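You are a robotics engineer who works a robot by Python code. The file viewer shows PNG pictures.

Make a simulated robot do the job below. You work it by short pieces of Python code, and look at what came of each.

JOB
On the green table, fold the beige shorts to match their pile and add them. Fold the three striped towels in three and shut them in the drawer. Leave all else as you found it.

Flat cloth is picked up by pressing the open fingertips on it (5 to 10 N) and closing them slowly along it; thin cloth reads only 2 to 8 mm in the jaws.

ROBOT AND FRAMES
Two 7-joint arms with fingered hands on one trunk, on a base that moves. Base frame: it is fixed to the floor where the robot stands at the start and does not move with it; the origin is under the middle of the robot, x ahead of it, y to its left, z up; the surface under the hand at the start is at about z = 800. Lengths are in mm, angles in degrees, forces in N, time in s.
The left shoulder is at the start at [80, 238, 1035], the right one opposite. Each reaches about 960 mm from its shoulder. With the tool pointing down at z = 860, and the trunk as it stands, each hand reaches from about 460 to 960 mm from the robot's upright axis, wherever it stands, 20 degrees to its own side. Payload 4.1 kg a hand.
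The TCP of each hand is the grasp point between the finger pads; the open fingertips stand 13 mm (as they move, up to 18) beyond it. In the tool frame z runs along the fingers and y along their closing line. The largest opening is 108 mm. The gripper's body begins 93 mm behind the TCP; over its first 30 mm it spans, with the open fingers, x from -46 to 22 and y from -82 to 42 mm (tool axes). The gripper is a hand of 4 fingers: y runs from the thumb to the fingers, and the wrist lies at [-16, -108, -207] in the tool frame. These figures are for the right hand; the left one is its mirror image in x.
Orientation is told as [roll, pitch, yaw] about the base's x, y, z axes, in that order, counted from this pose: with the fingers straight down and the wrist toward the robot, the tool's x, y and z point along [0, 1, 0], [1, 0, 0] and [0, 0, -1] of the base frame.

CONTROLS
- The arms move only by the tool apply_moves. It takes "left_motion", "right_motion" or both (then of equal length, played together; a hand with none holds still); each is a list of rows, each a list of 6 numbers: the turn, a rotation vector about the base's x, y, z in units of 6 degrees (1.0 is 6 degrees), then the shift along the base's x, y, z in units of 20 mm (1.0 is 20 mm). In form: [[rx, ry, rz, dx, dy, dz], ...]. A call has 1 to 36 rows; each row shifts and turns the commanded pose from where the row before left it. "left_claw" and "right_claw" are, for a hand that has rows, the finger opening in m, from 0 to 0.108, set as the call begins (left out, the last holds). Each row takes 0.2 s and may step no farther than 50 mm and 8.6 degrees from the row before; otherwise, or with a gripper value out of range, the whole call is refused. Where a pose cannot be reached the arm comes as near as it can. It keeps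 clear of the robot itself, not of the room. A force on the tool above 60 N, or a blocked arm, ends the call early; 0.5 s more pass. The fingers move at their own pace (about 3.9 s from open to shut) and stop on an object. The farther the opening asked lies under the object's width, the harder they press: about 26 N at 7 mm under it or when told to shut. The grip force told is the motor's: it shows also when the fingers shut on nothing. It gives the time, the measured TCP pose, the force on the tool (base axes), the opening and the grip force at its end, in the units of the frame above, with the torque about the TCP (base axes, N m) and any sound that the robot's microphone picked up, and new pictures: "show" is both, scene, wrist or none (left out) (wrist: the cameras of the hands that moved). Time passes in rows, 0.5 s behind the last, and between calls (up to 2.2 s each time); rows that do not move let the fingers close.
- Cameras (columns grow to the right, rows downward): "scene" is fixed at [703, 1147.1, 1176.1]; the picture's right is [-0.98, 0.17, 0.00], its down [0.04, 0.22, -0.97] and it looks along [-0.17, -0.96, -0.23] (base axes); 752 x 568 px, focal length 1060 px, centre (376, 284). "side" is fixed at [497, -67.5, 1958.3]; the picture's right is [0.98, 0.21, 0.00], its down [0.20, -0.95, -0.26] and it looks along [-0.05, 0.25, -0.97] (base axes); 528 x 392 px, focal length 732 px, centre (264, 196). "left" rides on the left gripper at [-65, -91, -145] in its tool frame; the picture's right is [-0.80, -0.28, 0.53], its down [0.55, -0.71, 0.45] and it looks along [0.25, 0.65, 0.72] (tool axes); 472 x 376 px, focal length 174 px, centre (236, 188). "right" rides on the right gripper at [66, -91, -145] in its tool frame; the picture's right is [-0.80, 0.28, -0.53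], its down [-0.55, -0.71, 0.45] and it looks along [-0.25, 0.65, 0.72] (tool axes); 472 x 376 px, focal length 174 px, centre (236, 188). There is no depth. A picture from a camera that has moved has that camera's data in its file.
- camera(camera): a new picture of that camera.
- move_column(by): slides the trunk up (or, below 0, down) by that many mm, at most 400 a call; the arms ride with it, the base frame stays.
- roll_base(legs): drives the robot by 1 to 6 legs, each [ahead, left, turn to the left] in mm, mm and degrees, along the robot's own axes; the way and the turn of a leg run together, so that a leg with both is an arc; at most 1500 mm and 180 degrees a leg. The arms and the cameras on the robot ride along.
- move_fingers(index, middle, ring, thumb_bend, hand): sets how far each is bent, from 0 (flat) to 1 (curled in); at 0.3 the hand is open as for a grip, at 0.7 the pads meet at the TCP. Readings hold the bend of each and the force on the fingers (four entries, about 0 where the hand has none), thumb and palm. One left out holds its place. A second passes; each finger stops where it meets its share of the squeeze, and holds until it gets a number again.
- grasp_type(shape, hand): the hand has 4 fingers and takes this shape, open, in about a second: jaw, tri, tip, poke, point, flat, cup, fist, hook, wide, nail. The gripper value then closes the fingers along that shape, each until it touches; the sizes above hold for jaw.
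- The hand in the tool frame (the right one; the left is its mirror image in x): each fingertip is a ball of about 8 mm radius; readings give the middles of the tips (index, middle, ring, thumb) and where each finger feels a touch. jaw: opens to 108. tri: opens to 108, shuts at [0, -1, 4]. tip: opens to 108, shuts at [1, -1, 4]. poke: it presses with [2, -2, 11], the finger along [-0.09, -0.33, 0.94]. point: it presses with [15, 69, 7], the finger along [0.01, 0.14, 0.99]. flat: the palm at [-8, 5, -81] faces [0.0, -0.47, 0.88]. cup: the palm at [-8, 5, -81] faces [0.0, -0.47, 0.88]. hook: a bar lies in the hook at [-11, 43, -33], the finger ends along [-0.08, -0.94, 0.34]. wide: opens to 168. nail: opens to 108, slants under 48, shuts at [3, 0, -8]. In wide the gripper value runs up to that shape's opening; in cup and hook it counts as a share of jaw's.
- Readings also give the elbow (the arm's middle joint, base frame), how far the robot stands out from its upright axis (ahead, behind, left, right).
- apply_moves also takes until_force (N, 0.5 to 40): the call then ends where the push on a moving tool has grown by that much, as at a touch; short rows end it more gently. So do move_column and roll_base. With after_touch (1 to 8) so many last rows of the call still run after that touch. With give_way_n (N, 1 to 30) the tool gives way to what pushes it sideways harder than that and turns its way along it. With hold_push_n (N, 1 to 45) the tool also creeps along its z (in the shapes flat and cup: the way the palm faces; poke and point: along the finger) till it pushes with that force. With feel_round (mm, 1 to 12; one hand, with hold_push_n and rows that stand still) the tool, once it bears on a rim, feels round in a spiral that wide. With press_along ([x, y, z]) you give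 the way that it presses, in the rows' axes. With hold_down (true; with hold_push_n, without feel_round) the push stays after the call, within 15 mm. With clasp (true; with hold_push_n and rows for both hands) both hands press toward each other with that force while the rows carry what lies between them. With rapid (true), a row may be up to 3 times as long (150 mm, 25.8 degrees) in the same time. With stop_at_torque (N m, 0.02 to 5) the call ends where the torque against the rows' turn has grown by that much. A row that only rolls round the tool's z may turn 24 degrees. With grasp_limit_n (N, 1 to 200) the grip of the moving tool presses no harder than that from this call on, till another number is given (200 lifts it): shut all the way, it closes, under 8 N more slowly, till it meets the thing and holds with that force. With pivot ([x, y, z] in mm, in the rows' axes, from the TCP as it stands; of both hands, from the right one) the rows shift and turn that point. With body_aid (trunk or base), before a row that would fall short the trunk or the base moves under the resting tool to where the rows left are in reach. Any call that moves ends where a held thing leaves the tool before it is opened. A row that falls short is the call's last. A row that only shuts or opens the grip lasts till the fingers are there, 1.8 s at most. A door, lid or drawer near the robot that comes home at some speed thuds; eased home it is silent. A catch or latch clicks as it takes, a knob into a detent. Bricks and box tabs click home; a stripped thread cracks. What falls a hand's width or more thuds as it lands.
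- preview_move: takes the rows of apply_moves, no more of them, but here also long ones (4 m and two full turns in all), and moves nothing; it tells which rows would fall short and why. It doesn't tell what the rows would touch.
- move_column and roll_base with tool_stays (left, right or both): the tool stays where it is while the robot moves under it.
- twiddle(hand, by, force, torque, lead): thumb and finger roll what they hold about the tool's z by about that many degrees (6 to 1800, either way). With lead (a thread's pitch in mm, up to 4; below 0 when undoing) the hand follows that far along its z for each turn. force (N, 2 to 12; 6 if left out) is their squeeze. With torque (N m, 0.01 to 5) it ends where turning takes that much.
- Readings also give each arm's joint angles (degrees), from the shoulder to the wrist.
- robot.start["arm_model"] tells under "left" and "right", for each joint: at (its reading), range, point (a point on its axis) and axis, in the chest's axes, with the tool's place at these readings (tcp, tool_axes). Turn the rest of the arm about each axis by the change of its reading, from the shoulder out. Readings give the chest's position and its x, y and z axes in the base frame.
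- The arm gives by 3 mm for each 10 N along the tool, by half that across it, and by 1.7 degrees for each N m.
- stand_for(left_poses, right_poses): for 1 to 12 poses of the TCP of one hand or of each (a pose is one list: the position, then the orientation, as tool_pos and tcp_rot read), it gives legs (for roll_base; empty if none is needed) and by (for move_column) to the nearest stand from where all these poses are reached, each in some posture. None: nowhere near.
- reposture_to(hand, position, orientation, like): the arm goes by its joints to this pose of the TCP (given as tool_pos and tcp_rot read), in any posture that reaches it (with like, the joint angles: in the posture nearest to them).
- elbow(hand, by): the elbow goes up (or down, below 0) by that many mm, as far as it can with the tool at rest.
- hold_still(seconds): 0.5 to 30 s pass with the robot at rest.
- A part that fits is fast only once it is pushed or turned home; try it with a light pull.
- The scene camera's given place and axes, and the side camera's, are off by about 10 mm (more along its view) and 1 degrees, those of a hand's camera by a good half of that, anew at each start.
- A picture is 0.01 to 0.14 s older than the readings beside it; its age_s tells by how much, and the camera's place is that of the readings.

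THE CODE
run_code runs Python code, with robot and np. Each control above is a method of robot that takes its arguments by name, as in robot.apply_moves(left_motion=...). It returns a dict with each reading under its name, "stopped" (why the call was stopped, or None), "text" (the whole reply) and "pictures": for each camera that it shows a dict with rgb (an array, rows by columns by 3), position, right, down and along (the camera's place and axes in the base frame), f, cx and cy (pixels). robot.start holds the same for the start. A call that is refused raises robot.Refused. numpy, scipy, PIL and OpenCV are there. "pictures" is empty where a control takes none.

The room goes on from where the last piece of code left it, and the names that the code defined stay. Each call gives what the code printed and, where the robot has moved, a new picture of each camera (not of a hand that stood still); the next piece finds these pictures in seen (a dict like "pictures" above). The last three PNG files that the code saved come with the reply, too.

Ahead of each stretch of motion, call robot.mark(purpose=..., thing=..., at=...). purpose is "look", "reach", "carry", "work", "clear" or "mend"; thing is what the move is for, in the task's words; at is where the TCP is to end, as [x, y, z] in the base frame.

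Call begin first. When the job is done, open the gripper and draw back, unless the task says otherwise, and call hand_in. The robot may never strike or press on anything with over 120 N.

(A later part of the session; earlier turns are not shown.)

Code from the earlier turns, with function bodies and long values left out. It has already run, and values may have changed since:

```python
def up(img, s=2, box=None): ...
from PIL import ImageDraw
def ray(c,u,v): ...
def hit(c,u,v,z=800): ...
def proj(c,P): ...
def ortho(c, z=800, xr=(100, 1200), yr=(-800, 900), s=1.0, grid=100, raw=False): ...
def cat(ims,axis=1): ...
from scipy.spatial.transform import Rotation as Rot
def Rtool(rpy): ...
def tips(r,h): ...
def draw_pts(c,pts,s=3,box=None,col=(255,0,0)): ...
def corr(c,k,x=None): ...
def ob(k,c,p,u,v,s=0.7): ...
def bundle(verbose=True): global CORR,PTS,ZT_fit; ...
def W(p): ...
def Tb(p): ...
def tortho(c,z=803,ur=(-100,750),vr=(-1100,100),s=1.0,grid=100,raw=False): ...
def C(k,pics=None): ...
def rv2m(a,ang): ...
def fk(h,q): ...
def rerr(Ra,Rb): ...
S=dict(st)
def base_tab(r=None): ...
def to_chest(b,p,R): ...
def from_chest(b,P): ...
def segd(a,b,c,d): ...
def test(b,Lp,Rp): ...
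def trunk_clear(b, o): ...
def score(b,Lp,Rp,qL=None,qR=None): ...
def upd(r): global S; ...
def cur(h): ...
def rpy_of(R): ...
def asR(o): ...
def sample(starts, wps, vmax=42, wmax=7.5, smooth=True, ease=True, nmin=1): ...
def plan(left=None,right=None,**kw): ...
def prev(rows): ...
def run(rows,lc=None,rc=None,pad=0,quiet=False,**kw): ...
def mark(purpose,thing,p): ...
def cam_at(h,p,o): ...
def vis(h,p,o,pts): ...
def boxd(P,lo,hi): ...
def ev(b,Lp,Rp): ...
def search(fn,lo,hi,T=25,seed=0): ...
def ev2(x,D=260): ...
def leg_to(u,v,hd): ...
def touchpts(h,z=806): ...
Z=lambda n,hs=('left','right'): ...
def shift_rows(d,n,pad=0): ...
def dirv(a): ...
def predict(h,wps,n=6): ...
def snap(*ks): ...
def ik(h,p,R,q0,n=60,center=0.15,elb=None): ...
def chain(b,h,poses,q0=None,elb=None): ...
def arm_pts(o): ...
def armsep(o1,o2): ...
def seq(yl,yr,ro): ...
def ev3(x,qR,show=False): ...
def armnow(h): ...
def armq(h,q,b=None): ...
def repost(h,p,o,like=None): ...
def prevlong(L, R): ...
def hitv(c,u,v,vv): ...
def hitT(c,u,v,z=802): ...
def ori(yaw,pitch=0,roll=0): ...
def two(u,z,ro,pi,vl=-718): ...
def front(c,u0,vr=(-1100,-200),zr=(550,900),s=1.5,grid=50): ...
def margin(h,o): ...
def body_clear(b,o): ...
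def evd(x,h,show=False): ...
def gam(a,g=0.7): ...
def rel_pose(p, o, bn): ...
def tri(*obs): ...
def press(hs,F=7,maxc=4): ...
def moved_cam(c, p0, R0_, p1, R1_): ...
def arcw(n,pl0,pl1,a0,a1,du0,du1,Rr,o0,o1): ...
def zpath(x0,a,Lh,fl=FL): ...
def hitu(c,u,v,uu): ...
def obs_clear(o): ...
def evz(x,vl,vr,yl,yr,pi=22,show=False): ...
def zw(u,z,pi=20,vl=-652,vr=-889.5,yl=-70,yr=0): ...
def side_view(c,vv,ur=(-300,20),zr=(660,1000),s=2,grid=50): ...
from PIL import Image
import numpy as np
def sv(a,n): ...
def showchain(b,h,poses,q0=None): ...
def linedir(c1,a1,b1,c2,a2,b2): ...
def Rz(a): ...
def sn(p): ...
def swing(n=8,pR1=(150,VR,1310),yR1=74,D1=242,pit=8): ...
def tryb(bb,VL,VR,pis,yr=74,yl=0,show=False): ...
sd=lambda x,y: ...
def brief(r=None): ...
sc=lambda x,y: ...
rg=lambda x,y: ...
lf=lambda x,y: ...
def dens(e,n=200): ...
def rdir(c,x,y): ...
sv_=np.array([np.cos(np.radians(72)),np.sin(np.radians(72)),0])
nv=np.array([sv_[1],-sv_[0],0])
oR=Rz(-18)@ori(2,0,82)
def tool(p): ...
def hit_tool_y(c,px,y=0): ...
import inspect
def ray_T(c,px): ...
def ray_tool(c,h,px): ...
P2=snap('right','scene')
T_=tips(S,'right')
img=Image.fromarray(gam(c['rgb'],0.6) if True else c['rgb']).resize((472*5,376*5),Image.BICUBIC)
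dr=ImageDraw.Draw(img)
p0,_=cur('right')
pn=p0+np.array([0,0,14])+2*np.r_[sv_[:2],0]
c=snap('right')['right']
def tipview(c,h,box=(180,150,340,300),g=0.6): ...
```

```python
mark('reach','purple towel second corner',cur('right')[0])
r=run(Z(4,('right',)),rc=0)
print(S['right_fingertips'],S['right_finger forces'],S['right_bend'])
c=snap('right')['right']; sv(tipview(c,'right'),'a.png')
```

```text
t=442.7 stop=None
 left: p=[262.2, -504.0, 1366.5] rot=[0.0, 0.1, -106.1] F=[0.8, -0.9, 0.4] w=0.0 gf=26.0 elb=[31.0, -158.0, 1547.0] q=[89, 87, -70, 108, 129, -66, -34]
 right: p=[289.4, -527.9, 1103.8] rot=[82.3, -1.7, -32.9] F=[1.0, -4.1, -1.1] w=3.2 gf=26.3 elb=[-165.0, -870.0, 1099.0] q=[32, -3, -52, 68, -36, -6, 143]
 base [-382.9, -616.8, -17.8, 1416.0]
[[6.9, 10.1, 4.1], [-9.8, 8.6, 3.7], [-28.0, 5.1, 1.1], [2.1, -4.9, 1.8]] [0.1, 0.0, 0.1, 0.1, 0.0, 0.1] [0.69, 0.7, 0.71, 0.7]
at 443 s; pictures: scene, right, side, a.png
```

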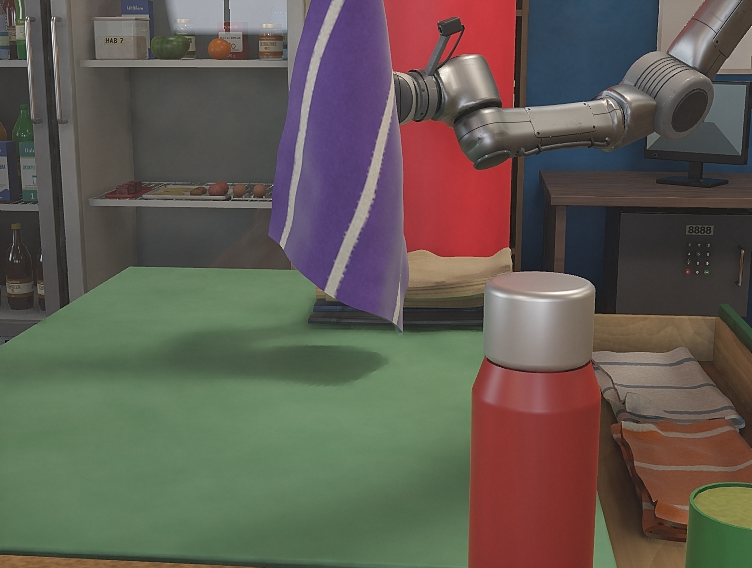

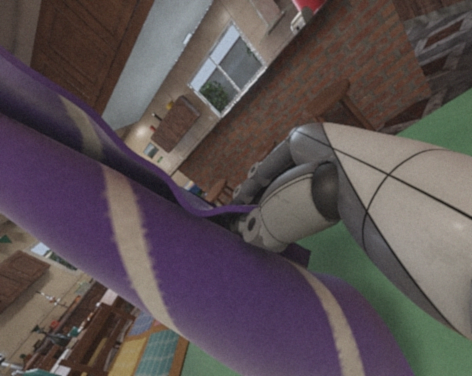

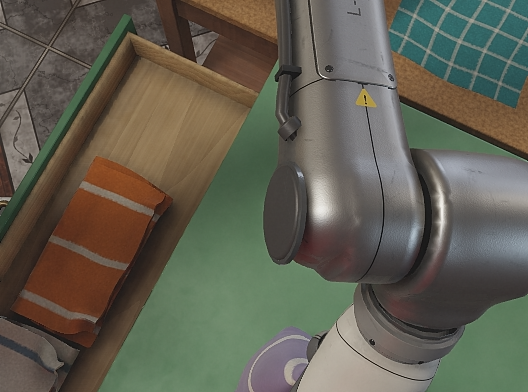

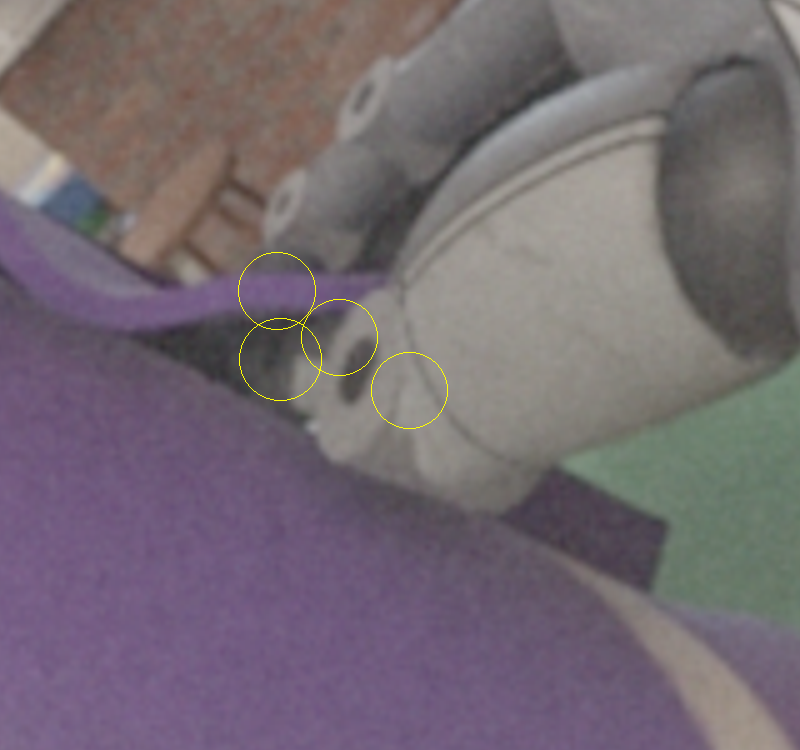

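```python
pL,RL=cur('left'); pR,RR=cur('right'); dd=pR-pL; print(dd,np.linalg.norm(dd))
def Ry(a): return Rot.from_euler('y',a,degrees=True).as_matrix()
def swing2(pL1,psi=0,yL1=-78,D1=257,pit=20,n=8,ez=1.6,eu=1.5):
    a0=np.degrees(np.arctan2(-dd[1],-dd[2])); D0=np.linalg.norm(dd); Lw=[];Rw=[]
    for t in np.linspace(0,1,n+1)[1:]:
        a=a0+(90-a0)*t; D=D0-3+(D1-D0+3)*min(1,1.6*t); du=dd[0]*(1-t); rr=np.sqrt(D*D-du*du)
        p=pL+(np.array(pL1)-pL)*np.array([t**eu,t,t**ez]); Q=Rz(psi*t)
        Lw.append((p,Q@ori(-91+(yL1+91)*min(1,1.3*t),pit*t*t)))
        Rw.append((p+Q@np.array([du,-rr*np.sin(np.radians(a)),-rr*np.cos(np.radians(a))]),Q@Ry(pit*t*t)@Rz(-18*max(0,1-1.5*t))@ori(2*(1-t),0,(90-a)*82/(90-a0))))
    return Lw,Rw
Lw,Rw=swing2((110,-350,1330),psi=-6,pit=20)
oL_=predict('left',Lw); oR_=predict('right',Rw)
print([round(armsep(a,b)) for a,b in zip(oL_,oR_)])
FZ=[(-218,1190,36),(-218,1162,36),(-192,1144,36),(-82,1023,29),(-231,871,27),(-164,810,15),(-95,748,3),(-95,727,0)]
for bb in [(-600,-290,-10,1297),(-604,-370,-6,1297),(-606,-440,0,1297)]:
    print(bb)
    a=showchain(np.array(bb,float),'left',[((u,-311,z),ori(-78,p)) for u,z,p in FZ],oL_[-1][0])
    b_=showchain(np.array(bb,float),'right',[((u,-569,z),ori(0,p)) for u,z,p in FZ],oR_[-1][0])
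```

```text
2. -63. 110. 129. -67. -34.]
left [ 227.3 -446.2 1358.9] err 0 elbow [ -13. -117. 1535.] wrist [ 248. -338. 1565.] obs 533 q [ 78.  95. -60. 112. 131. -68. -33.]
left [ 208.4 -427.  1354.5] err 0 elbow [ -32. -105. 1537.] wrist [ 234. -319. 1560.] obs 533 q [ 75.  98. -58. 114. 133. -68. -33.]
left [ 187.  -407.7 1349.3] err 0 elbow [ -53.  -94. 1541.] wrist [ 220. -300. 1555.] obs 536 q [ 72. 102. -57. 116. 136. -69. -33.]
left [ 163.3 -388.5 1343.5] err 0 elbow [ -74.  -86. 1546.] wrist [ 206. -282. 1548.] obs 543 q [ 70. 105. -56. 118. 139. -70. -34.]
left [ 137.6 -369.2 1337. ] err 0 elbow [ -92.  -80. 1552.] wrist [ 196. -265. 1538.] obs 551 q [ 68. 108. -57. 118. 143. -72. -36.]
left [ 110. -350. 1330.] err 0 elbow [-108.  -76. 1557.] wrist [ 186. -248. 1527.] obs 541 q [ 67. 111. -59. 119. 146. -75. -38.]
right [ 278.4 -555.8 1115. ] err 0 elbow [-126. -951. 1142.] wrist [ 121. -723. 1162.] obs 238 q [ 42.  10. -65.  81. -11. -21. 133.]
right [ 260.6 -581.3 1130.3] err 0 elbow [ -103. -1002.  1186.] wrist [ 115. -744. 1215.] obs 193 q [ 49.  17. -70.  94.   7. -33. 121.]
right [ 238.1 -602.4 1152.4] err 0 elbow [  -83. -1033.  1233.] wrist [ 107. -754. 1274.] obs 163 q [ 56.  23. -71. 104.  21. -46. 113.]
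right [ 212.  -617.7 1180.7] err 0 elbow [  -64. -1048.  1282.] wrist [  99. -752. 1335.] obs 140 q [ 63.  26. -71. 111.  34. -58. 107.]
right [ 182.9 -626.2 1214. ] err 0 elbow [  -44. -1049.  1339.] wrist [  89. -739. 1396.] obs 121 q [ 71.  28. -70. 116.  46. -68. 103.]
right [ 151.3 -627.8 1250.6] err 0 elbow [  -24. -1035.  1405.] wrist [  75. -711. 1456.] obs 113 q [ 82.  28. -70. 119.  59. -78. 103.]
right [ 117.9 -621.1 1289.7] err 0 elbow [  -12. -1004.  1486.] wrist [  62. -669. 1512.] obs 124 q [ 94.  27. -71. 119.  74. -84. 104.]
right [  83.1 -605.6 1330. ] err 0 elbow [ -16. -956. 1569.] wrist [  51. -618. 1562.] obs 161 q [107.  24. -72. 115.  91. -87. 102.]
[396, 391, 385, 376, 366, 354, 339, 324]
(-600, -290, -10, 1297)
left [-218 -311 1190] err 0.0 elb [-148.  135. 1313.] wr [-102. -202. 1361.] obs 322 q [ 71.  61. -50. 135. 119. -61.  29.]
left [-218 -311 1162] err 0.0 elb [-149.  134. 1275.] wr [-102. -202. 1333.] obs 292 q [ 65.  59. -48. 135. 113. -63.  29.]
left [-192 -311 1144] err 0.0 elb [-149.  128. 1253.] wr [ -76. -202. 1315.] obs 275 q [ 62.  57. -47. 131. 112. -66.  25.]
left [ -82 -311 1023] err 0.0 elb [-148.  102. 1197.] wr [  12. -202. 1207.] obs 223 q [ 56.  50. -54. 112. 101. -66.   5.]
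left [-231 -311  871] err 0.0 elb [-222.  130. 1095.] wr [-143. -202. 1058.] obs 160 q [ 37.  48. -68. 127.  68. -54.  17.]
left [-164 -311  810] err 0.0 elb [-234.  116. 1069.] wr [-117. -202. 1012.] obs 132 q [ 34.  44. -68. 117.  57. -51.   7.]
left [ -95 -311  748] err 0.0 elb [-248.   91. 1038.] wr [ -91. -202.  955.] obs 104 q [ 31.  38. -67. 103.  48. -44.  -2.]
left [ -95 -311  727] err 0.0 elb [-267.   85. 1020.] wr [-102. -202.  934.] obs 88 q [ 27.  36. -65. 101.  43. -43.  -4.]
right [-218 -569 1190] err 0.0 elb [-391. -857. 1452.] wr [-184. -585. 1421.] obs 412 q [ 98.  77. -79. 137. 109. -82.  69.]
right [-218 -569 1162] err 0.0 elb [-387. -858. 1445.] wr [-184. -585. 1393.] obs 412 q [ 97.  77. -83. 139. 105. -79.  70.]
right [-192 -569 1144] err 0.0 elb [-367. -851. 1434.] wr [-158. -585. 1375.] obs 412 q [ 95.  74. -84. 134. 102. -78.  68.]
right [ -82 -569 1023] err 0.0 elb [-305. -829. 1337.] wr [ -76. -585. 1257.] obs 411 q [ 79.  61. -85. 118.  79. -71.  66.]
right [-231 -569  871] err 0.0 elb [-393. -870. 1205.] wr [-233. -585. 1105.] obs 406 q [ 49.  64. -86. 135.  43. -72.  80.]
right [-164 -569  810] err 0.0 elb [-414. -847. 1127.] wr [-215. -585. 1038.] obs 403 q [ 37.  56. -79. 121.  25. -67.  75.]
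right [ -95 -569  748] err 0.0 elb [-434. -803. 1054.] wr [-192. -585.  960.] obs 399 q [ 28.  46. -71. 104.   9. -55.  71.]
right [ -95 -569  727] err 0.0 elb [-460. -786. 1025.] wr [-203. -585.  934.] obs 397 q [ 22.  42. -66. 100.   2. -52.  69.]
(-604, -370, -6, 1297)
left [-218 -311 1190] err 0.0 elb [-211.  119. 1310.] wr [-102. -202. 1361.] obs 358 q [ 66.  67. -44. 133. 126. -67.  18.]
left [-218 -311 1162] err 0.0 elb [-212.  117. 1271.] wr [-102. -202. 1333.] obs 331 q [ 59.  64. -41. 134. 121. -69.  19.]
left [-192 -311 1144] err 0.0 elb [-207.  109. 1252.] wr [ -76. -202. 1315.] obs 313 q [ 57.  61. -41. 129. 119. -72.  16.]
left [ -82 -311 1023] err 0.0 elb [-194.   73. 1200.] wr [  12. -202. 1207.] obs 254 q [ 54.  53. -51. 110. 106. -71.  -4.]
left [-231 -311  871] err 0.0 elb [-276.  110. 1113.] wr [-143. -202. 1058.] obs 180 q [ 34.  54. -63. 128.  77. -56.   4.]
left [-164 -311  810] err 0.0 elb [-281.   91. 1085.] wr [-117. -202. 1012.] obs 151 q [ 32.  49. -64. 117.  66. -51.  -4.]
left [ -95 -311  748] err 0.0 elb [-288.   62. 1051.] wr [ -91. -202.  955.] obs 126 q [ 29.  43. -63. 104.  57. -44. -14.]
left [ -95 -311  727] err 0.0 elb [-304.   56. 1034.] wr [-102. -202.  934.] obs 112 q [ 26.  41. -62. 102.  52. -42. -16.]
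right [-218 -569 1190] err 0.0 elb [-325. -896. 1463.] wr [-184. -585. 1421.] obs 424 q [102.  71. -79. 140. 110. -80.  82.]
right [-218 -569 1162] err 0.0 elb [-319. -895. 1456.] wr [-184. -585. 1393.] obs 425 q [101.  71. -83. 141. 105. -77.  83.]
right [-192 -569 1144] err 0.0 elb [-304. -889. 1443.] wr [-158. -585. 1375.] obs 425 q [ 98.  68. -85. 137. 102. -76.  81.]
right [ -82 -569 1023] err 0.0 elb [-254. -868. 1340.] wr [ -76. -585. 1257.] obs 397 q [ 82.  57. -87. 121.  78. -72.  77.]
right [-231 -569  871] err 0.0 elb [-324. -905. 1184.] wr [-233. -585. 1105.] obs 420 q [ 52.  57. -90. 137.  40. -78.  92.]
right [-164 -569  810] err 0.0 elb [-358. -886. 1107.] wr [-215. -585. 1038.] obs 416 q [ 39.  50. -82. 123.  22. -74.  84.]
right [ -95 -569  748] err 0.0 elb [-394. -846. 1036.] wr [-192. -585.  960.] obs 413 q [ 28.  41. -73. 105.   5. -63.  78.]
right [ -95 -569  727] err 0.0 elb [-427. -828. 1005.] wr [-203. -585.  934.] obs 410 q [ 21.  37. -67. 101.  -2. -60.  74.]
(-606, -440, 0, 1297)
left [-218 -311 1190] err 0.0 elb [-270.   91. 1305.] wr [-102. -202. 1361.] obs 380 q [ 64.  67. -42. 128. 131. -74.   8.]
left [-218 -311 1162] err 0.0 elb [-272.   90. 1272.] wr [-102. -202. 1333.] obs 347 q [ 59.  65. -40. 129. 127. -76.   9.]
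left [-192 -311 1144] err 0.0 elb [-263.   80. 1258.] wr [ -76. -202. 1315.] obs 333 q [ 58.  62. -41. 125. 124. -77.   6.]
left [ -82 -311 1023] err 0.0 elb [-235.   37. 1207.] wr [  12. -202. 1207.] obs 286 q [ 56.  52. -51. 105. 110. -76. -12.]
left [-231 -311  871] err 0.0 elb [-326.   80. 1131.] wr [-143. -202. 1058.] obs 201 q [ 36.  56. -62. 124.  87. -58.  -8.]
left [-164 -311  810] err 0.0 elb [-326.   57. 1098.] wr [-117. -202. 1012.] obs 173 q [ 34.  50. -63. 114.  76. -53. -16.]
left [ -95 -311  748] err 0.0 elb [-326.   25. 1062.] wr [ -91. -202.  955.] obs 151 q [ 31.  43. -62. 101.  67. -46. -27.]
left [ -95 -311  727] err 0.0 elb [-340.   19. 1045.] wr [-102. -202.  934.] obs 140 q [ 28.  42. -61.  99.  63. -44. -29.]
right [-218 -569 1190] err 1.0 elb [-261. -916. 1471.] wr [-183. -585. 1421.] obs 376 q [104.  68. -79. 142. 111. -79.  93.]
right [-218 -569 1162] err 15.9 elb [-255. -914. 1464.] wr [-175. -587. 1396.] obs 372 q [103.  67. -84. 142. 106. -76.  95.]
right [-192 -569 1144] err 0.0 elb [-243. -910. 1450.] wr [-158. -585. 1375.] obs 365 q [100.  66. -86. 140. 102. -75.  92.]
right [ -82 -569 1023] err 0.0 elb [-202. -893. 1343.] wr [ -76. -585. 1257.] obs 340 q [ 83.  57. -88. 124.  77. -73.  87.]
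right [-231 -569  871] err 0.0 elb [-256. -920. 1170.] wr [-233. -585. 1105.] obs 370 q [ 53.  52. -92. 138.  39. -82. 103.]
right [-164 -569  810] err 0.0 elb [-301. -910. 1093.] wr [-215. -585. 1038.] obs 414 q [ 39.  47. -84. 125.  20. -81.  93.]
right [ -95 -569  748] err 0.0 elb [-350. -877. 1023.] wr [-192. -585.  960.] obs 436 q [ 27.  38. -74. 106.   2. -70.  84.]
right [ -95 -569  727] err 0.0 elb [-391. -860.  990.] wr [-203. -585.  934.] obs 433 q [ 20.  34. -67. 102.  -6. -67.  79.]
at 443 s; pictures: none, as the robot has not moved
```

```python
bn=np.array([-600,-300,-10,1416.]); b0=base_tab()
def ride(p,R):
    pc,Rc=to_chest(b0,p,R); return from_chest(bn,pc),Rz(bn[2])@Rc
pLn,RLn=ride(pL,RL); pRn,RRn=ride(pR,RR); print(pLn,pRn)
def swing3(pL,pR,dpsi,pL1,yL1=-78,D1=257,pit=36,n=8,ez=1.6,eu=1.2,ep=1.5):
    dd=Rz(-dpsi)@(pR-pL)
    a0=np.degrees(np.arctan2(-dd[1],-dd[2])); D0=np.linalg.norm(dd); Lw=[];Rw=[]
    for t in np.linspace(0,1,n+1)[1:]:
        a=a0+(90-a0)*t; D=D0-3+(D1-D0+3)*min(1,1.6*t); du=dd[0]*(1-t); rr=np.sqrt(D*D-du*du)
        p=pL+(np.array(pL1)-pL)*np.array([t**eu,t,t**ez]); Q=Rz(dpsi*(1-t))
        Lw.append((p,Q@ori(-91+(yL1+91)*min(1,1.3*t),pit*t**ep)))
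        Rw.append((p+Q@np.array([du,-rr*np.sin(np.radians(a)),-rr*np.cos(np.radians(a))]),Q@Ry(pit*t**ep)@Rz(-18*max(0,1-1.5*t))@ori(2*(1-t),0,(90-a)*82/(90-a0))))
    return Lw,Rw
Lw,Rw=swing3(pLn,pRn,7.8,(-212,-311,1310))
a=showchain(bn,'left',Lw); b_=showchain(bn,'right',Rw)
print([round(armsep(x,y)) for x,y in zip(a,b_)])
print(leg_to(*bn[:3]))
```

```text
[  23.8 -100.7 1366.5] [  54.  -120.7 1103.8]
left [   4. -127. 1364.] err 0.0 elb [-239.  212. 1514.] wr [  11.  -17. 1571.] obs 451 q [ 77.  83. -55. 112. 123. -68. -25.]
left [ -21. -153. 1360.] err 0.0 elb [-228.  209. 1492.] wr [  -6.  -42. 1566.] obs 459 q [ 71.  81. -46. 116. 120. -70. -16.]
left [ -49. -180. 1355.] err 0.0 elb [-217.  202. 1475.] wr [ -23.  -68. 1559.] obs 468 q [ 68.  78. -42. 120. 118. -71.  -7.]
left [ -79. -206. 1348.] err 0.0 elb [-206.  193. 1461.] wr [ -39.  -93. 1549.] obs 478 q [ 67.  75. -40. 124. 118. -71.   2.]
left [-110. -232. 1340.] err 0.0 elb [-193.  182. 1449.] wr [ -55. -120. 1538.] obs 465 q [ 66.  72. -39. 127. 117. -71.  10.]
left [-143. -258. 1331.] err 0.0 elb [-179.  167. 1436.] wr [ -70. -147. 1523.] obs 446 q [ 66.  68. -40. 130. 117. -70.  18.]
left [-177. -285. 1321.] err 0.0 elb [-164.  148. 1417.] wr [ -83. -174. 1504.] obs 420 q [ 65.  64. -40. 132. 117. -69.  24.]
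left [-212. -311. 1310.] err 0.0 elb [-150.  125. 1391.] wr [ -96. -202. 1481.] obs 390 q [ 63.  58. -40. 134. 117. -69.  30.]
right [  36. -194. 1114.] err 0.0 elb [-341. -609. 1111.] wr [ -96. -381. 1165.] obs 388 q [ 34.  11. -56.  91.   8. -26. 106.]
right [  11. -266. 1128.] err 0.0 elb [-338. -680. 1136.] wr [-107. -445. 1221.] obs 402 q [ 36.  22. -54. 106.  24. -43.  95.]
right [ -19. -333. 1148.] err 0.0 elb [-333. -745. 1182.] wr [-118. -499. 1281.] obs 403 q [ 40.  32. -51. 117.  37. -56.  90.]
right [ -52. -395. 1174.] err 0.0 elb [-327. -805. 1255.] wr [-127. -541. 1341.] obs 405 q [ 47.  45. -52. 125.  52. -63.  88.]
right [ -89. -450. 1205.] err 0.0 elb [-331. -850. 1349.] wr [-136. -571. 1399.] obs 408 q [ 58.  57. -56. 130.  68. -66.  85.]
right [-128. -498. 1238.] err 0.0 elb [-345. -869. 1439.] wr [-150. -587. 1453.] obs 410 q [ 71.  67. -63. 134.  84. -70.  81.]
right [-169. -537. 1274.] err 0.0 elb [-363. -870. 1516.] wr [-164. -590. 1502.] obs 412 q [ 85.  73. -71. 135.  97. -75.  76.]
right [-212. -568. 1310.] err 0.0 elb [-380. -860. 1576.] wr [-178. -584. 1541.] obs 412 q [100.  75. -80. 136. 109. -82.  70.]
[394, 388, 381, 372, 363, 351, 337, 324]
[-287.1, 255.5, 7.8]
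at 443 s; pictures: none, as the robot has not moved
```

```python
mark('carry','purple towel',pLn)
r=upd(robot.roll_base(legs=[leg_to(*bn[:3])])); brief(r)
```

```text
t=446.4 stop=None
 left: p=[21.2, -101.0, 1366.9] rot=[0.0, 0.4, -98.2] F=[-0.2, -0.4, -0.8] w=0.0 gf=26.1 elb=[-255.0, 208.0, 1548.0] q=[89, 87, -70, 108, 128, -66, -34]
 right: p=[51.2, -121.1, 1103.9] rot=[82.3, -1.7, -24.9] F=[0.6, -1.6, 0.1] w=2.2 gf=26.0 elb=[-352.0, -523.0, 1099.0] q=[32, -3, -52, 68, -36, -6, 143]
 base [-600.2, -304.1, -9.7, 1416.0]
at 447 s; pictures: scene, right, left, side
```

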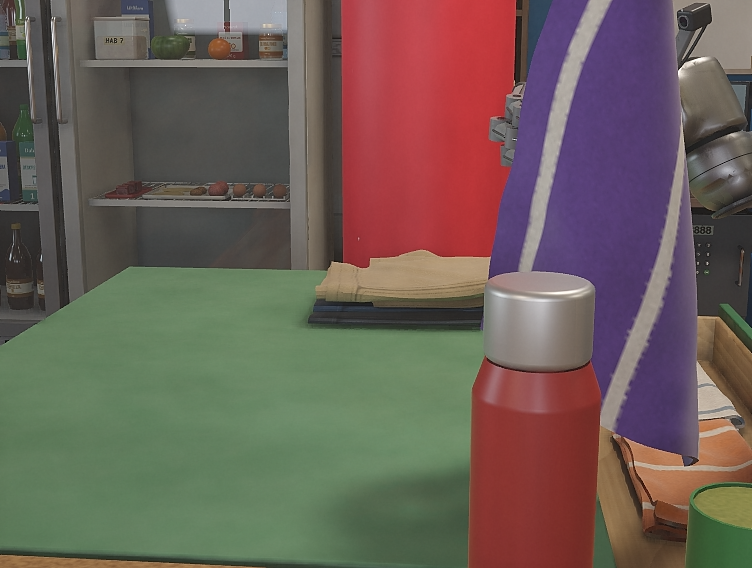

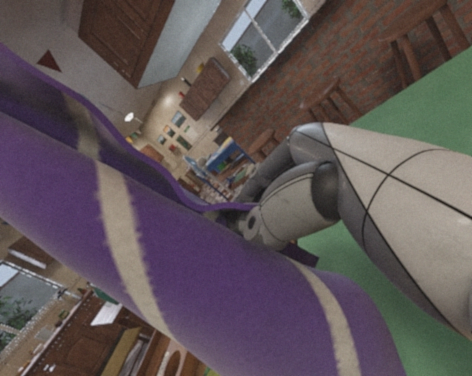

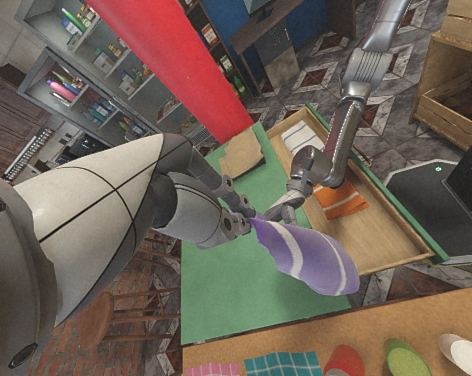

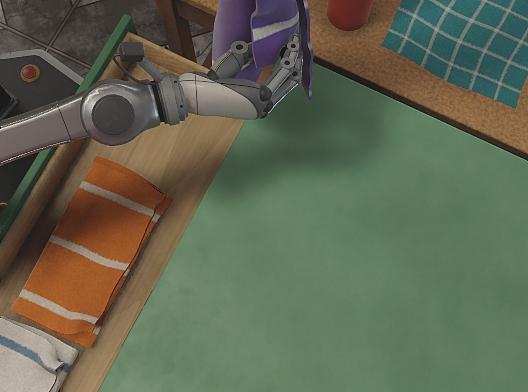

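```python
pL,RL=cur('left'); pR,RR=cur('right')
Lw,Rw=swing3(pL,pR,8.1,(-212,-311,1310))
rows=plan(left=Lw,right=Rw,vmax=32,wmax=6); print(len(rows['left']))
tx=prev(rows); print('\n'.join(l for l in tx.split('\n') if 'fingertips' not in l)[:1500])
if 'short' not in tx:
    mark('carry','purple towel',Lw[-1][0])
    r=run(rows,pad=2)
```

```text
19
every row is in reach
t=454.9 stop=None
 left: p=[-211.5, -310.6, 1309.6] rot=[-35.4, 6.8, -95.5] F=[-0.4, -0.3, 3.9] w=0.0 gf=25.8 elb=[-173.0, 130.0, 1537.0] q=[92, 70, -74, 134, 132, -47, 15]
 right: p=[-211.4, -567.5, 1310.2] rot=[0.1, 35.8, -15.0] F=[0.5, -1.6, -0.8] w=2.0 gf=25.9 elb=[-406.0, -787.0, 1707.0] q=[137, 68, -125, 136, 118, -57, 61]
 base [-600.1, -304.2, -9.7, 1415.2]
at 455 s; pictures: scene, right, left, side
```

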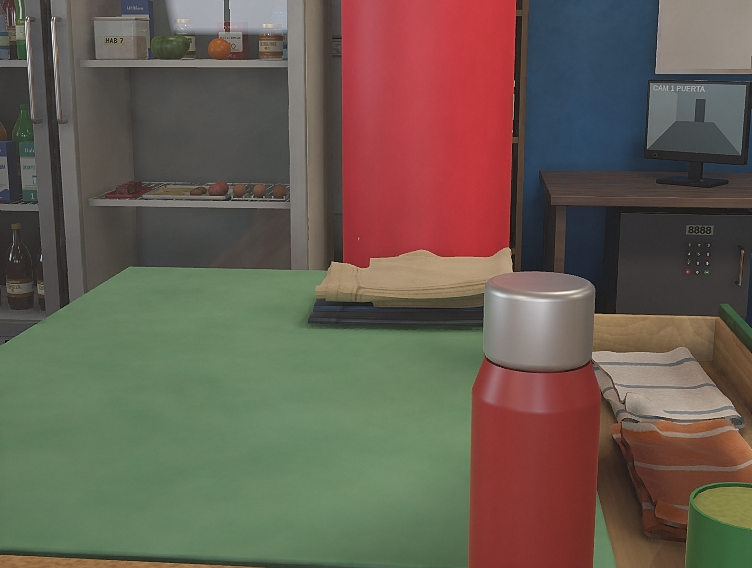

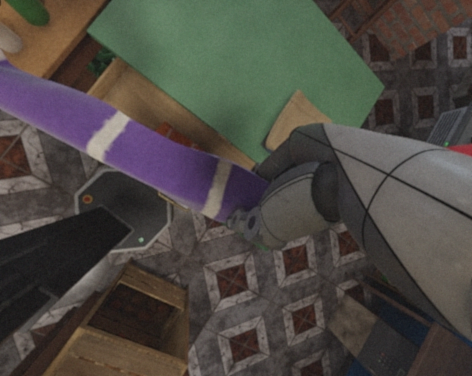

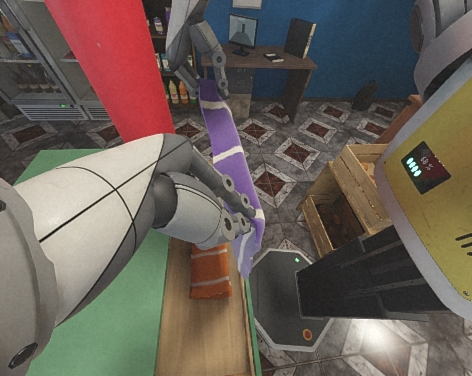

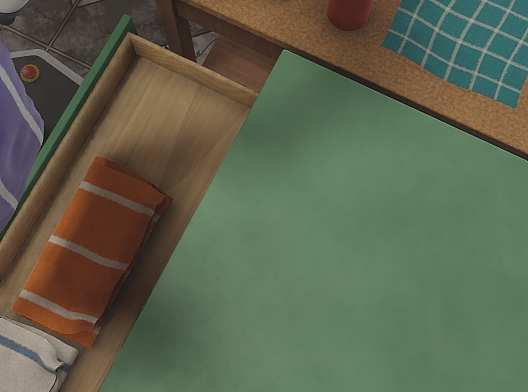

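```python
P=snap('scene','side','left','right')
sv(up(P['left']['rgb'],4,(150,40,330,320)),'a.png'); sv(up(P['side']['rgb'],4,(0,0,200,300)),'b.png'); sv(up(P['right']['rgb'],2),'c.png')
print(S['right_fingertips'],S['left_fingertips'])
```

```text
[[5.9, 11.1, 4.2], [-10.9, 7.0, 3.7], [-28.5, 3.6, 0.8], [2.3, -4.2, 1.6]] [[-12.6, 7.1, 6.7], [11.0, -5.0, 0.1], [27.8, -0.9, 0.7], [-1.8, -3.7, 2.7]]
at 458 s; pictures: a.png, b.png, c.png
```

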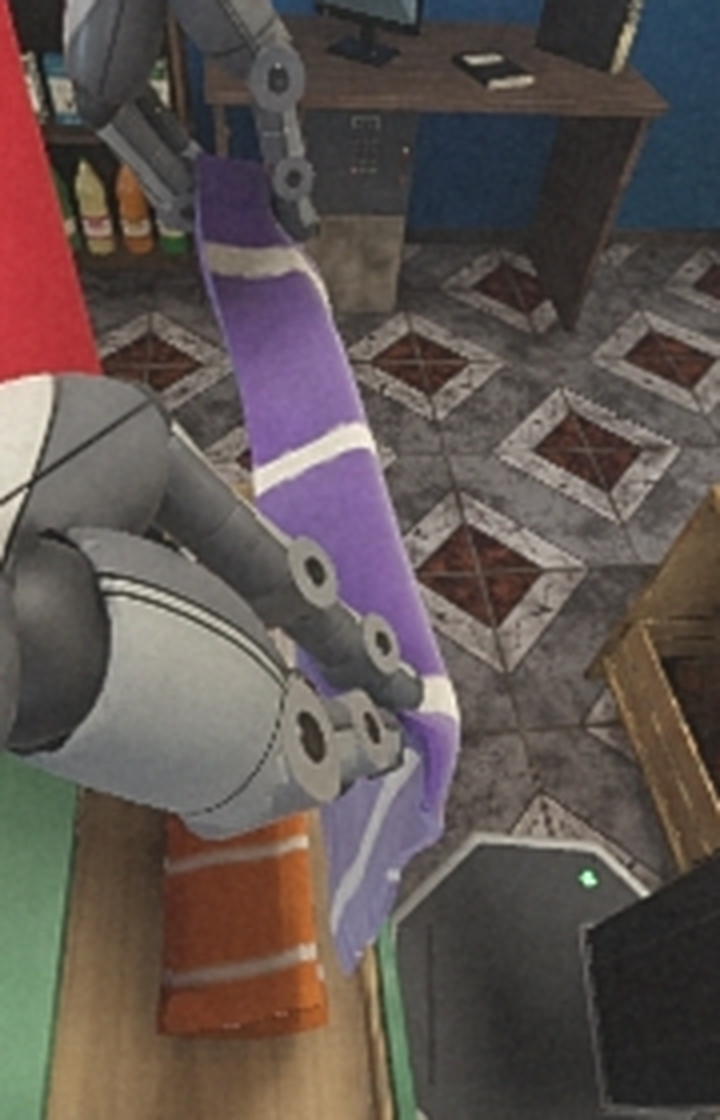

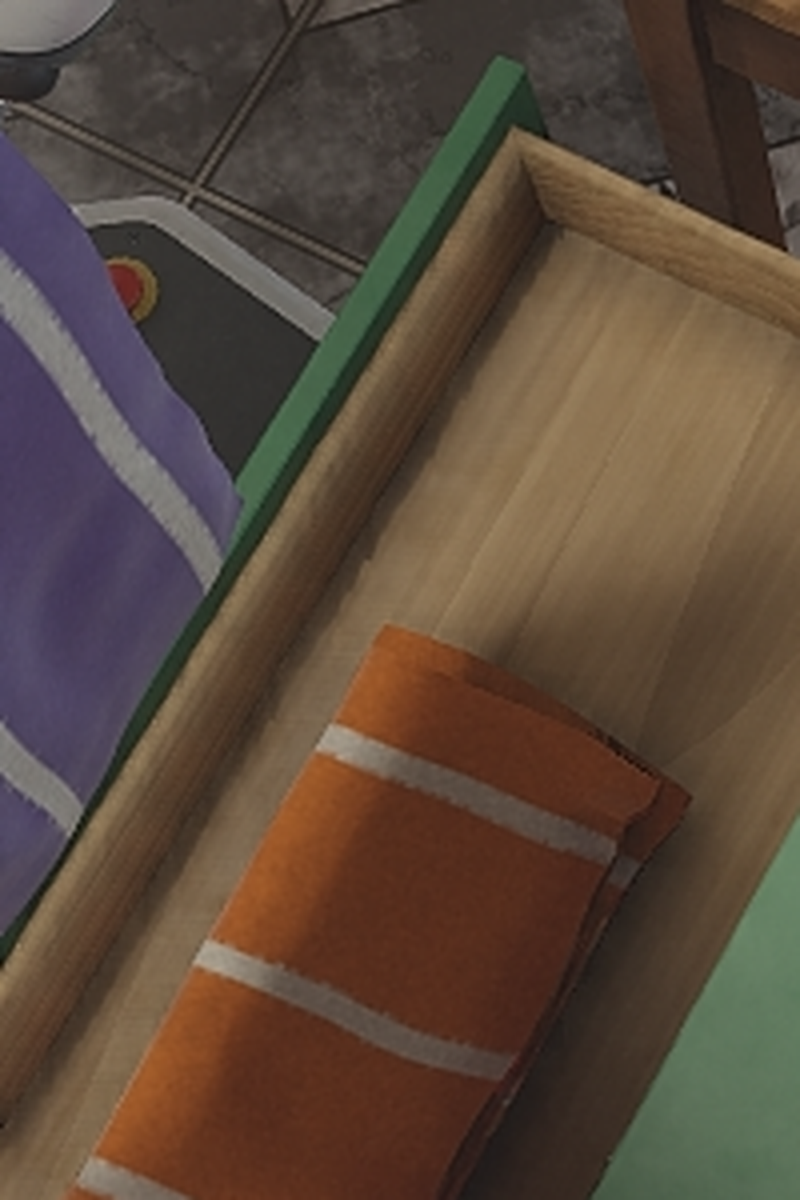

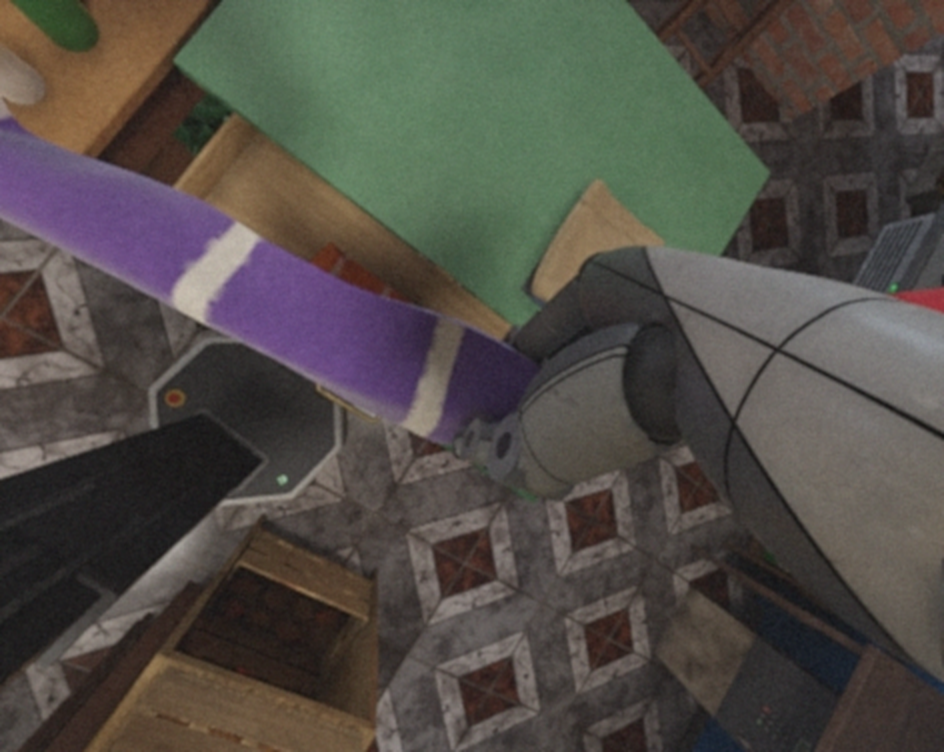

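```python
print('corner',tri((P['side'],60.5,125),(P['left'],236.5,283.5)))
print('stripe1',tri((P['side'],53.5,144.5),(P['left'],233.8,271.5)))
for z in(820,840,860): print(z,[hitT(P['side'],*px,z).round() for px in[(60.5,125),(53.5,144.5),(19.5,206.5),(0,238)]])
sv(np.array(tortho(P['side'],703,(-300,20),(-700,-200),2,50)),'a.png')
```

```text
corner (array([-233.1, -306.3,  893.3]), [1.1, 1.1])
stripe1 (array([-227.9, -338.7,  892.5]), [2.1, 2.1])
820 [array([-264., -291.,  820.]), array([-257., -325.,  820.]), array([-252., -439.,  820.]), array([-253., -496.,  820.])]
840 [array([-255., -295.,  840.]), array([-248., -329.,  840.]), array([-244., -440.,  840.]), array([-245., -497.,  840.])]
860 [array([-247., -299.,  860.]), array([-240., -332.,  860.]), array([-236., -442.,  860.]), array([-237., -497.,  860.])]
at 458 s; pictures: a.png
```

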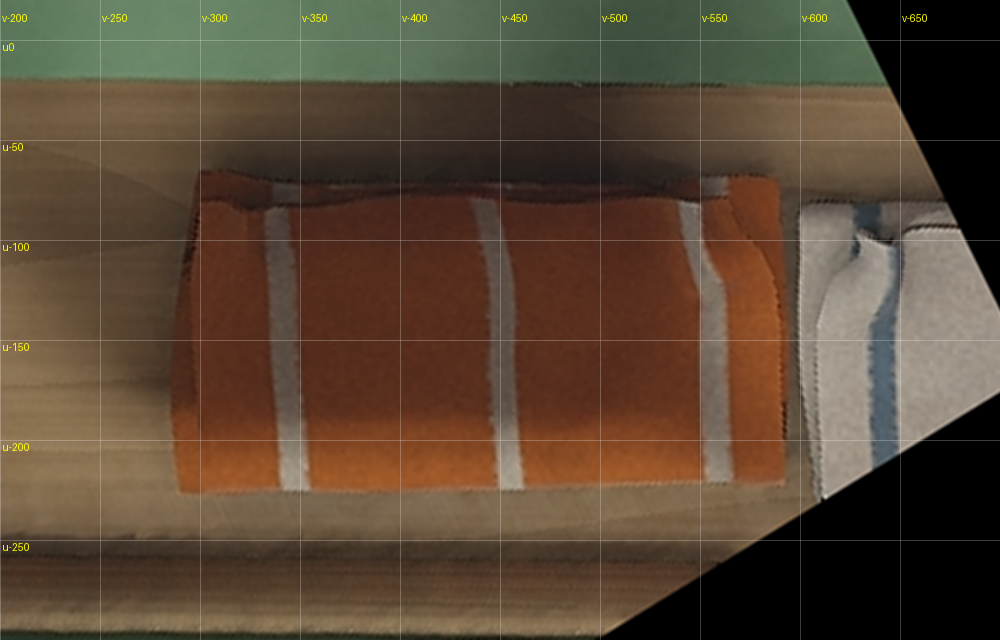

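```python
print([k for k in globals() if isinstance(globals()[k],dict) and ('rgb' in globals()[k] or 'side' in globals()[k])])
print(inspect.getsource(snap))
c0=robot.start['pictures']['side']; c0=dict(P['side'],rgb=c0['rgb'])
sv(np.array(tortho(c0,805,(-50,720),(-1050,50),1,100)),'a.png')
```

```text
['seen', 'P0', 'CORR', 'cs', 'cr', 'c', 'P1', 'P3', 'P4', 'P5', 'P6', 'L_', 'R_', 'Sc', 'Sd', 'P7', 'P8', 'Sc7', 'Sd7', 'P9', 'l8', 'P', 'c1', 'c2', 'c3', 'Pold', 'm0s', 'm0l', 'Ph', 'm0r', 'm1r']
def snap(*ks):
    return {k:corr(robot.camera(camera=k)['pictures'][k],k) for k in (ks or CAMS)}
at 458 s; pictures: a.png
```

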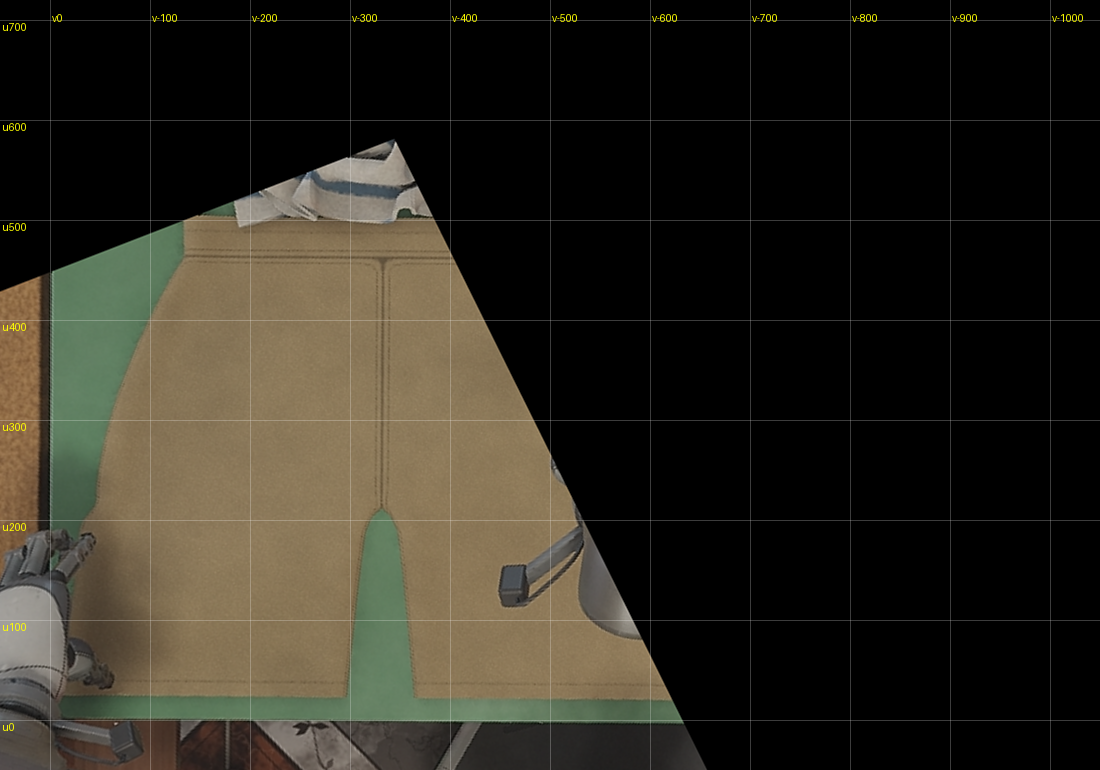

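```python
FZ=[(-204,1160,36),(-204,1128,36),(-180,1110,35),(-86,1000,29),(-226,856,27),(-164,803,20),(-105,748,12),(-105,727,10)]
for zc in (1295,1272):
    bb=np.r_[base_tab()[:3],zc]; print(bb)
    a=showchain(bb,'left',[((u,-311,z),ori(-78,p)) for u,z,p in FZ])
    b_=showchain(bb,'right',[((u,-568,z),ori(0,p)) for u,z,p in FZ])
```

```text
[-600.1 -304.2   -9.7 1295. ]
left [-204 -311 1160] err 0.0 elb [-158.  134. 1329.] wr [ -88. -202. 1331.] obs 340 q [ 73.  65. -59. 133. 120. -56.  21.]
left [-204 -311 1128] err 0.0 elb [-159.  134. 1277.] wr [ -88. -202. 1299.] obs 298 q [ 64.  61. -54. 133. 113. -60.  23.]
left [-180 -311 1110] err 0.0 elb [-159.  127. 1249.] wr [ -67. -202. 1283.] obs 276 q [ 60.  58. -51. 129. 110. -64.  20.]
left [ -86 -311 1000] err 0.0 elb [-157.   99. 1190.] wr [   8. -202. 1184.] obs 221 q [ 54.  51. -55. 112. 101. -65.   3.]
left [-226 -311  856] err 0.0 elb [-230.  125. 1094.] wr [-138. -202. 1043.] obs 158 q [ 36.  49. -68. 126.  69. -53.  13.]
left [-164 -311  803] err 0.0 elb [-231.  106. 1075.] wr [-100. -202. 1000.] obs 138 q [ 35.  45. -67. 114.  67. -50.   3.]
left [-105 -311  748] err 0.0 elb [-236.   81. 1051.] wr [ -69. -202.  952.] obs 119 q [ 33.  39. -66. 101.  63. -46.  -7.]
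left [-105 -311  727] err 0.0 elb [-250.   75. 1035.] wr [ -76. -202.  932.] obs 105 q [ 31.  38. -65.  99.  59. -45.  -9.]
right [-204 -568 1160] err 0.0 elb [-370. -853. 1467.] wr [-170. -584. 1391.] obs 413 q [104.  74. -91. 136. 106. -75.  70.]
right [-204 -568 1128] err 0.0 elb [-360. -861. 1432.] wr [-170. -584. 1359.] obs 413 q [ 96.  73. -87. 138. 100. -76.  72.]
right [-180 -568 1110] err 0.0 elb [-345. -858. 1413.] wr [-150. -584. 1342.] obs 413 q [ 92.  70. -86. 134.  96. -76.  72.]
right [ -86 -568 1000] err 0.0 elb [-297. -838. 1318.] wr [ -80. -584. 1234.] obs 412 q [ 77.  59. -86. 119.  76. -71.  69.]
right [-226 -568  856] err 0.0 elb [-382. -874. 1187.] wr [-228. -584. 1090.] obs 407 q [ 49.  61. -87. 133.  42. -72.  81.]
right [-164 -568  803] err 0.0 elb [-388. -850. 1127.] wr [-195. -584. 1035.] obs 405 q [ 41.  54. -80. 120.  32. -69.  75.]
right [-105 -568  748] err 0.0 elb [-399. -814. 1069.] wr [-168. -584.  973.] obs 403 q [ 34.  45. -74. 105.  21. -61.  69.]
right [-105 -568  727] err 0.0 elb [-420. -801. 1043.] wr [-176. -584.  950.] obs 401 q [ 29.  42. -70. 101.  17. -59.  66.]
[-600.1 -304.2   -9.7 1272. ]
left [-204 -311 1160] err 0.0 elb [-158.  133. 1312.] wr [ -88. -202. 1331.] obs 327 q [ 74.  65. -55. 132. 123. -59.  22.]
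left [-204 -311 1128] err 0.0 elb [-157.  132. 1259.] wr [ -88. -202. 1299.] obs 285 q [ 65.  61. -50. 133. 115. -62.  24.]
left [-180 -311 1110] err 0.0 elb [-157.  126. 1233.] wr [ -67. -202. 1283.] obs 264 q [ 61.  58. -48. 129. 113. -66.  22.]
left [ -86 -311 1000] err 0.0 elb [-155.  101. 1177.] wr [   8. -202. 1184.] obs 214 q [ 56.  51. -54. 113. 102. -66.   4.]
left [-226 -311  856] err 0.0 elb [-224.  129. 1082.] wr [-138. -202. 1043.] obs 148 q [ 37.  50. -67. 128.  70. -54.  15.]
left [-164 -311  803] err 0.0 elb [-225.  112. 1063.] wr [-100. -202. 1000.] obs 128 q [ 36.  46. -67. 117.  68. -51.   5.]
left [-105 -311  748] err 0.0 elb [-230.   88. 1039.] wr [ -69. -202.  952.] obs 107 q [ 35.  41. -66. 105.  63. -47.  -5.]
left [-105 -311  727] err 0.0 elb [-244.   83. 1022.] wr [ -76. -202.  932.] obs 92 q [ 32.  39. -65. 103.  59. -47.  -7.]
right [-204 -568 1160] err 0.0 elb [-377. -851. 1456.] wr [-170. -584. 1391.] obs 412 q [107.  74. -90. 135. 109. -76.  69.]
right [-204 -568 1128] err 0.0 elb [-366. -859. 1423.] wr [-170. -584. 1359.] obs 413 q [ 99.  74. -86. 137. 104. -77.  71.]
right [-180 -568 1110] err 0.0 elb [-350. -856. 1406.] wr [-150. -584. 1342.] obs 413 q [ 95.  71. -85. 134.  99. -77.  71.]
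right [ -86 -568 1000] err 0.0 elb [-298. -838. 1314.] wr [ -80. -584. 1234.] obs 413 q [ 80.  60. -86. 120.  79. -72.  68.]
right [-226 -568  856] err 0.0 elb [-377. -878. 1184.] wr [-228. -584. 1090.] obs 408 q [ 52.  63. -87. 135.  44. -73.  82.]
right [-164 -568  803] err 0.0 elb [-382. -856. 1123.] wr [-195. -584. 1035.] obs 406 q [ 43.  55. -81. 123.  34. -70.  76.]
right [-105 -568  748] err 0.0 elb [-393. -824. 1062.] wr [-168. -584.  973.] obs 403 q [ 36.  47. -75. 108.  23. -63.  71.]
right [-105 -568  727] err 0.0 elb [-413. -812. 1035.] wr [-176. -584.  950.] obs 402 q [ 31.  45. -71. 105.  18. -62.  68.]
at 458 s; pictures: none, as the robot has not moved
```

```python
mark('carry','purple towel',(-212,-311,1170))
r=upd(robot.move_column(by=-140)); brief(r)
P=snap('scene','side','left','right')
sv(up(P['left']['rgb'],4,(150,40,330,340)),'a.png'); sv(up(P['side']['rgb'],3,(0,0,260,392)),'b.png'); sv(up(P['scene']['rgb'],3,(560,250,752,568)),'c.png')
```

```text
t=460.0 stop=None
 left: p=[-212.2, -311.0, 1170.5] rot=[-35.4, 6.9, -95.5] F=[-2.8, 1.1, 2.7] w=0.0 gf=25.8 elb=[-172.0, 129.0, 1401.0] q=[93, 70, -75, 134, 132, -47, 14]
 right: p=[-212.0, -567.9, 1170.6] rot=[0.2, 36.0, -14.9] F=[1.5, -1.0, 0.4] w=2.0 gf=25.7 elb=[-406.0, -787.0, 1567.0] q=[137, 68, -125, 136, 118, -57, 61]
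 base [-600.0, -304.2, -9.7, 1275.7]
at 461 s; pictures: scene, right, left, side, a.png, b.png, c.png
```

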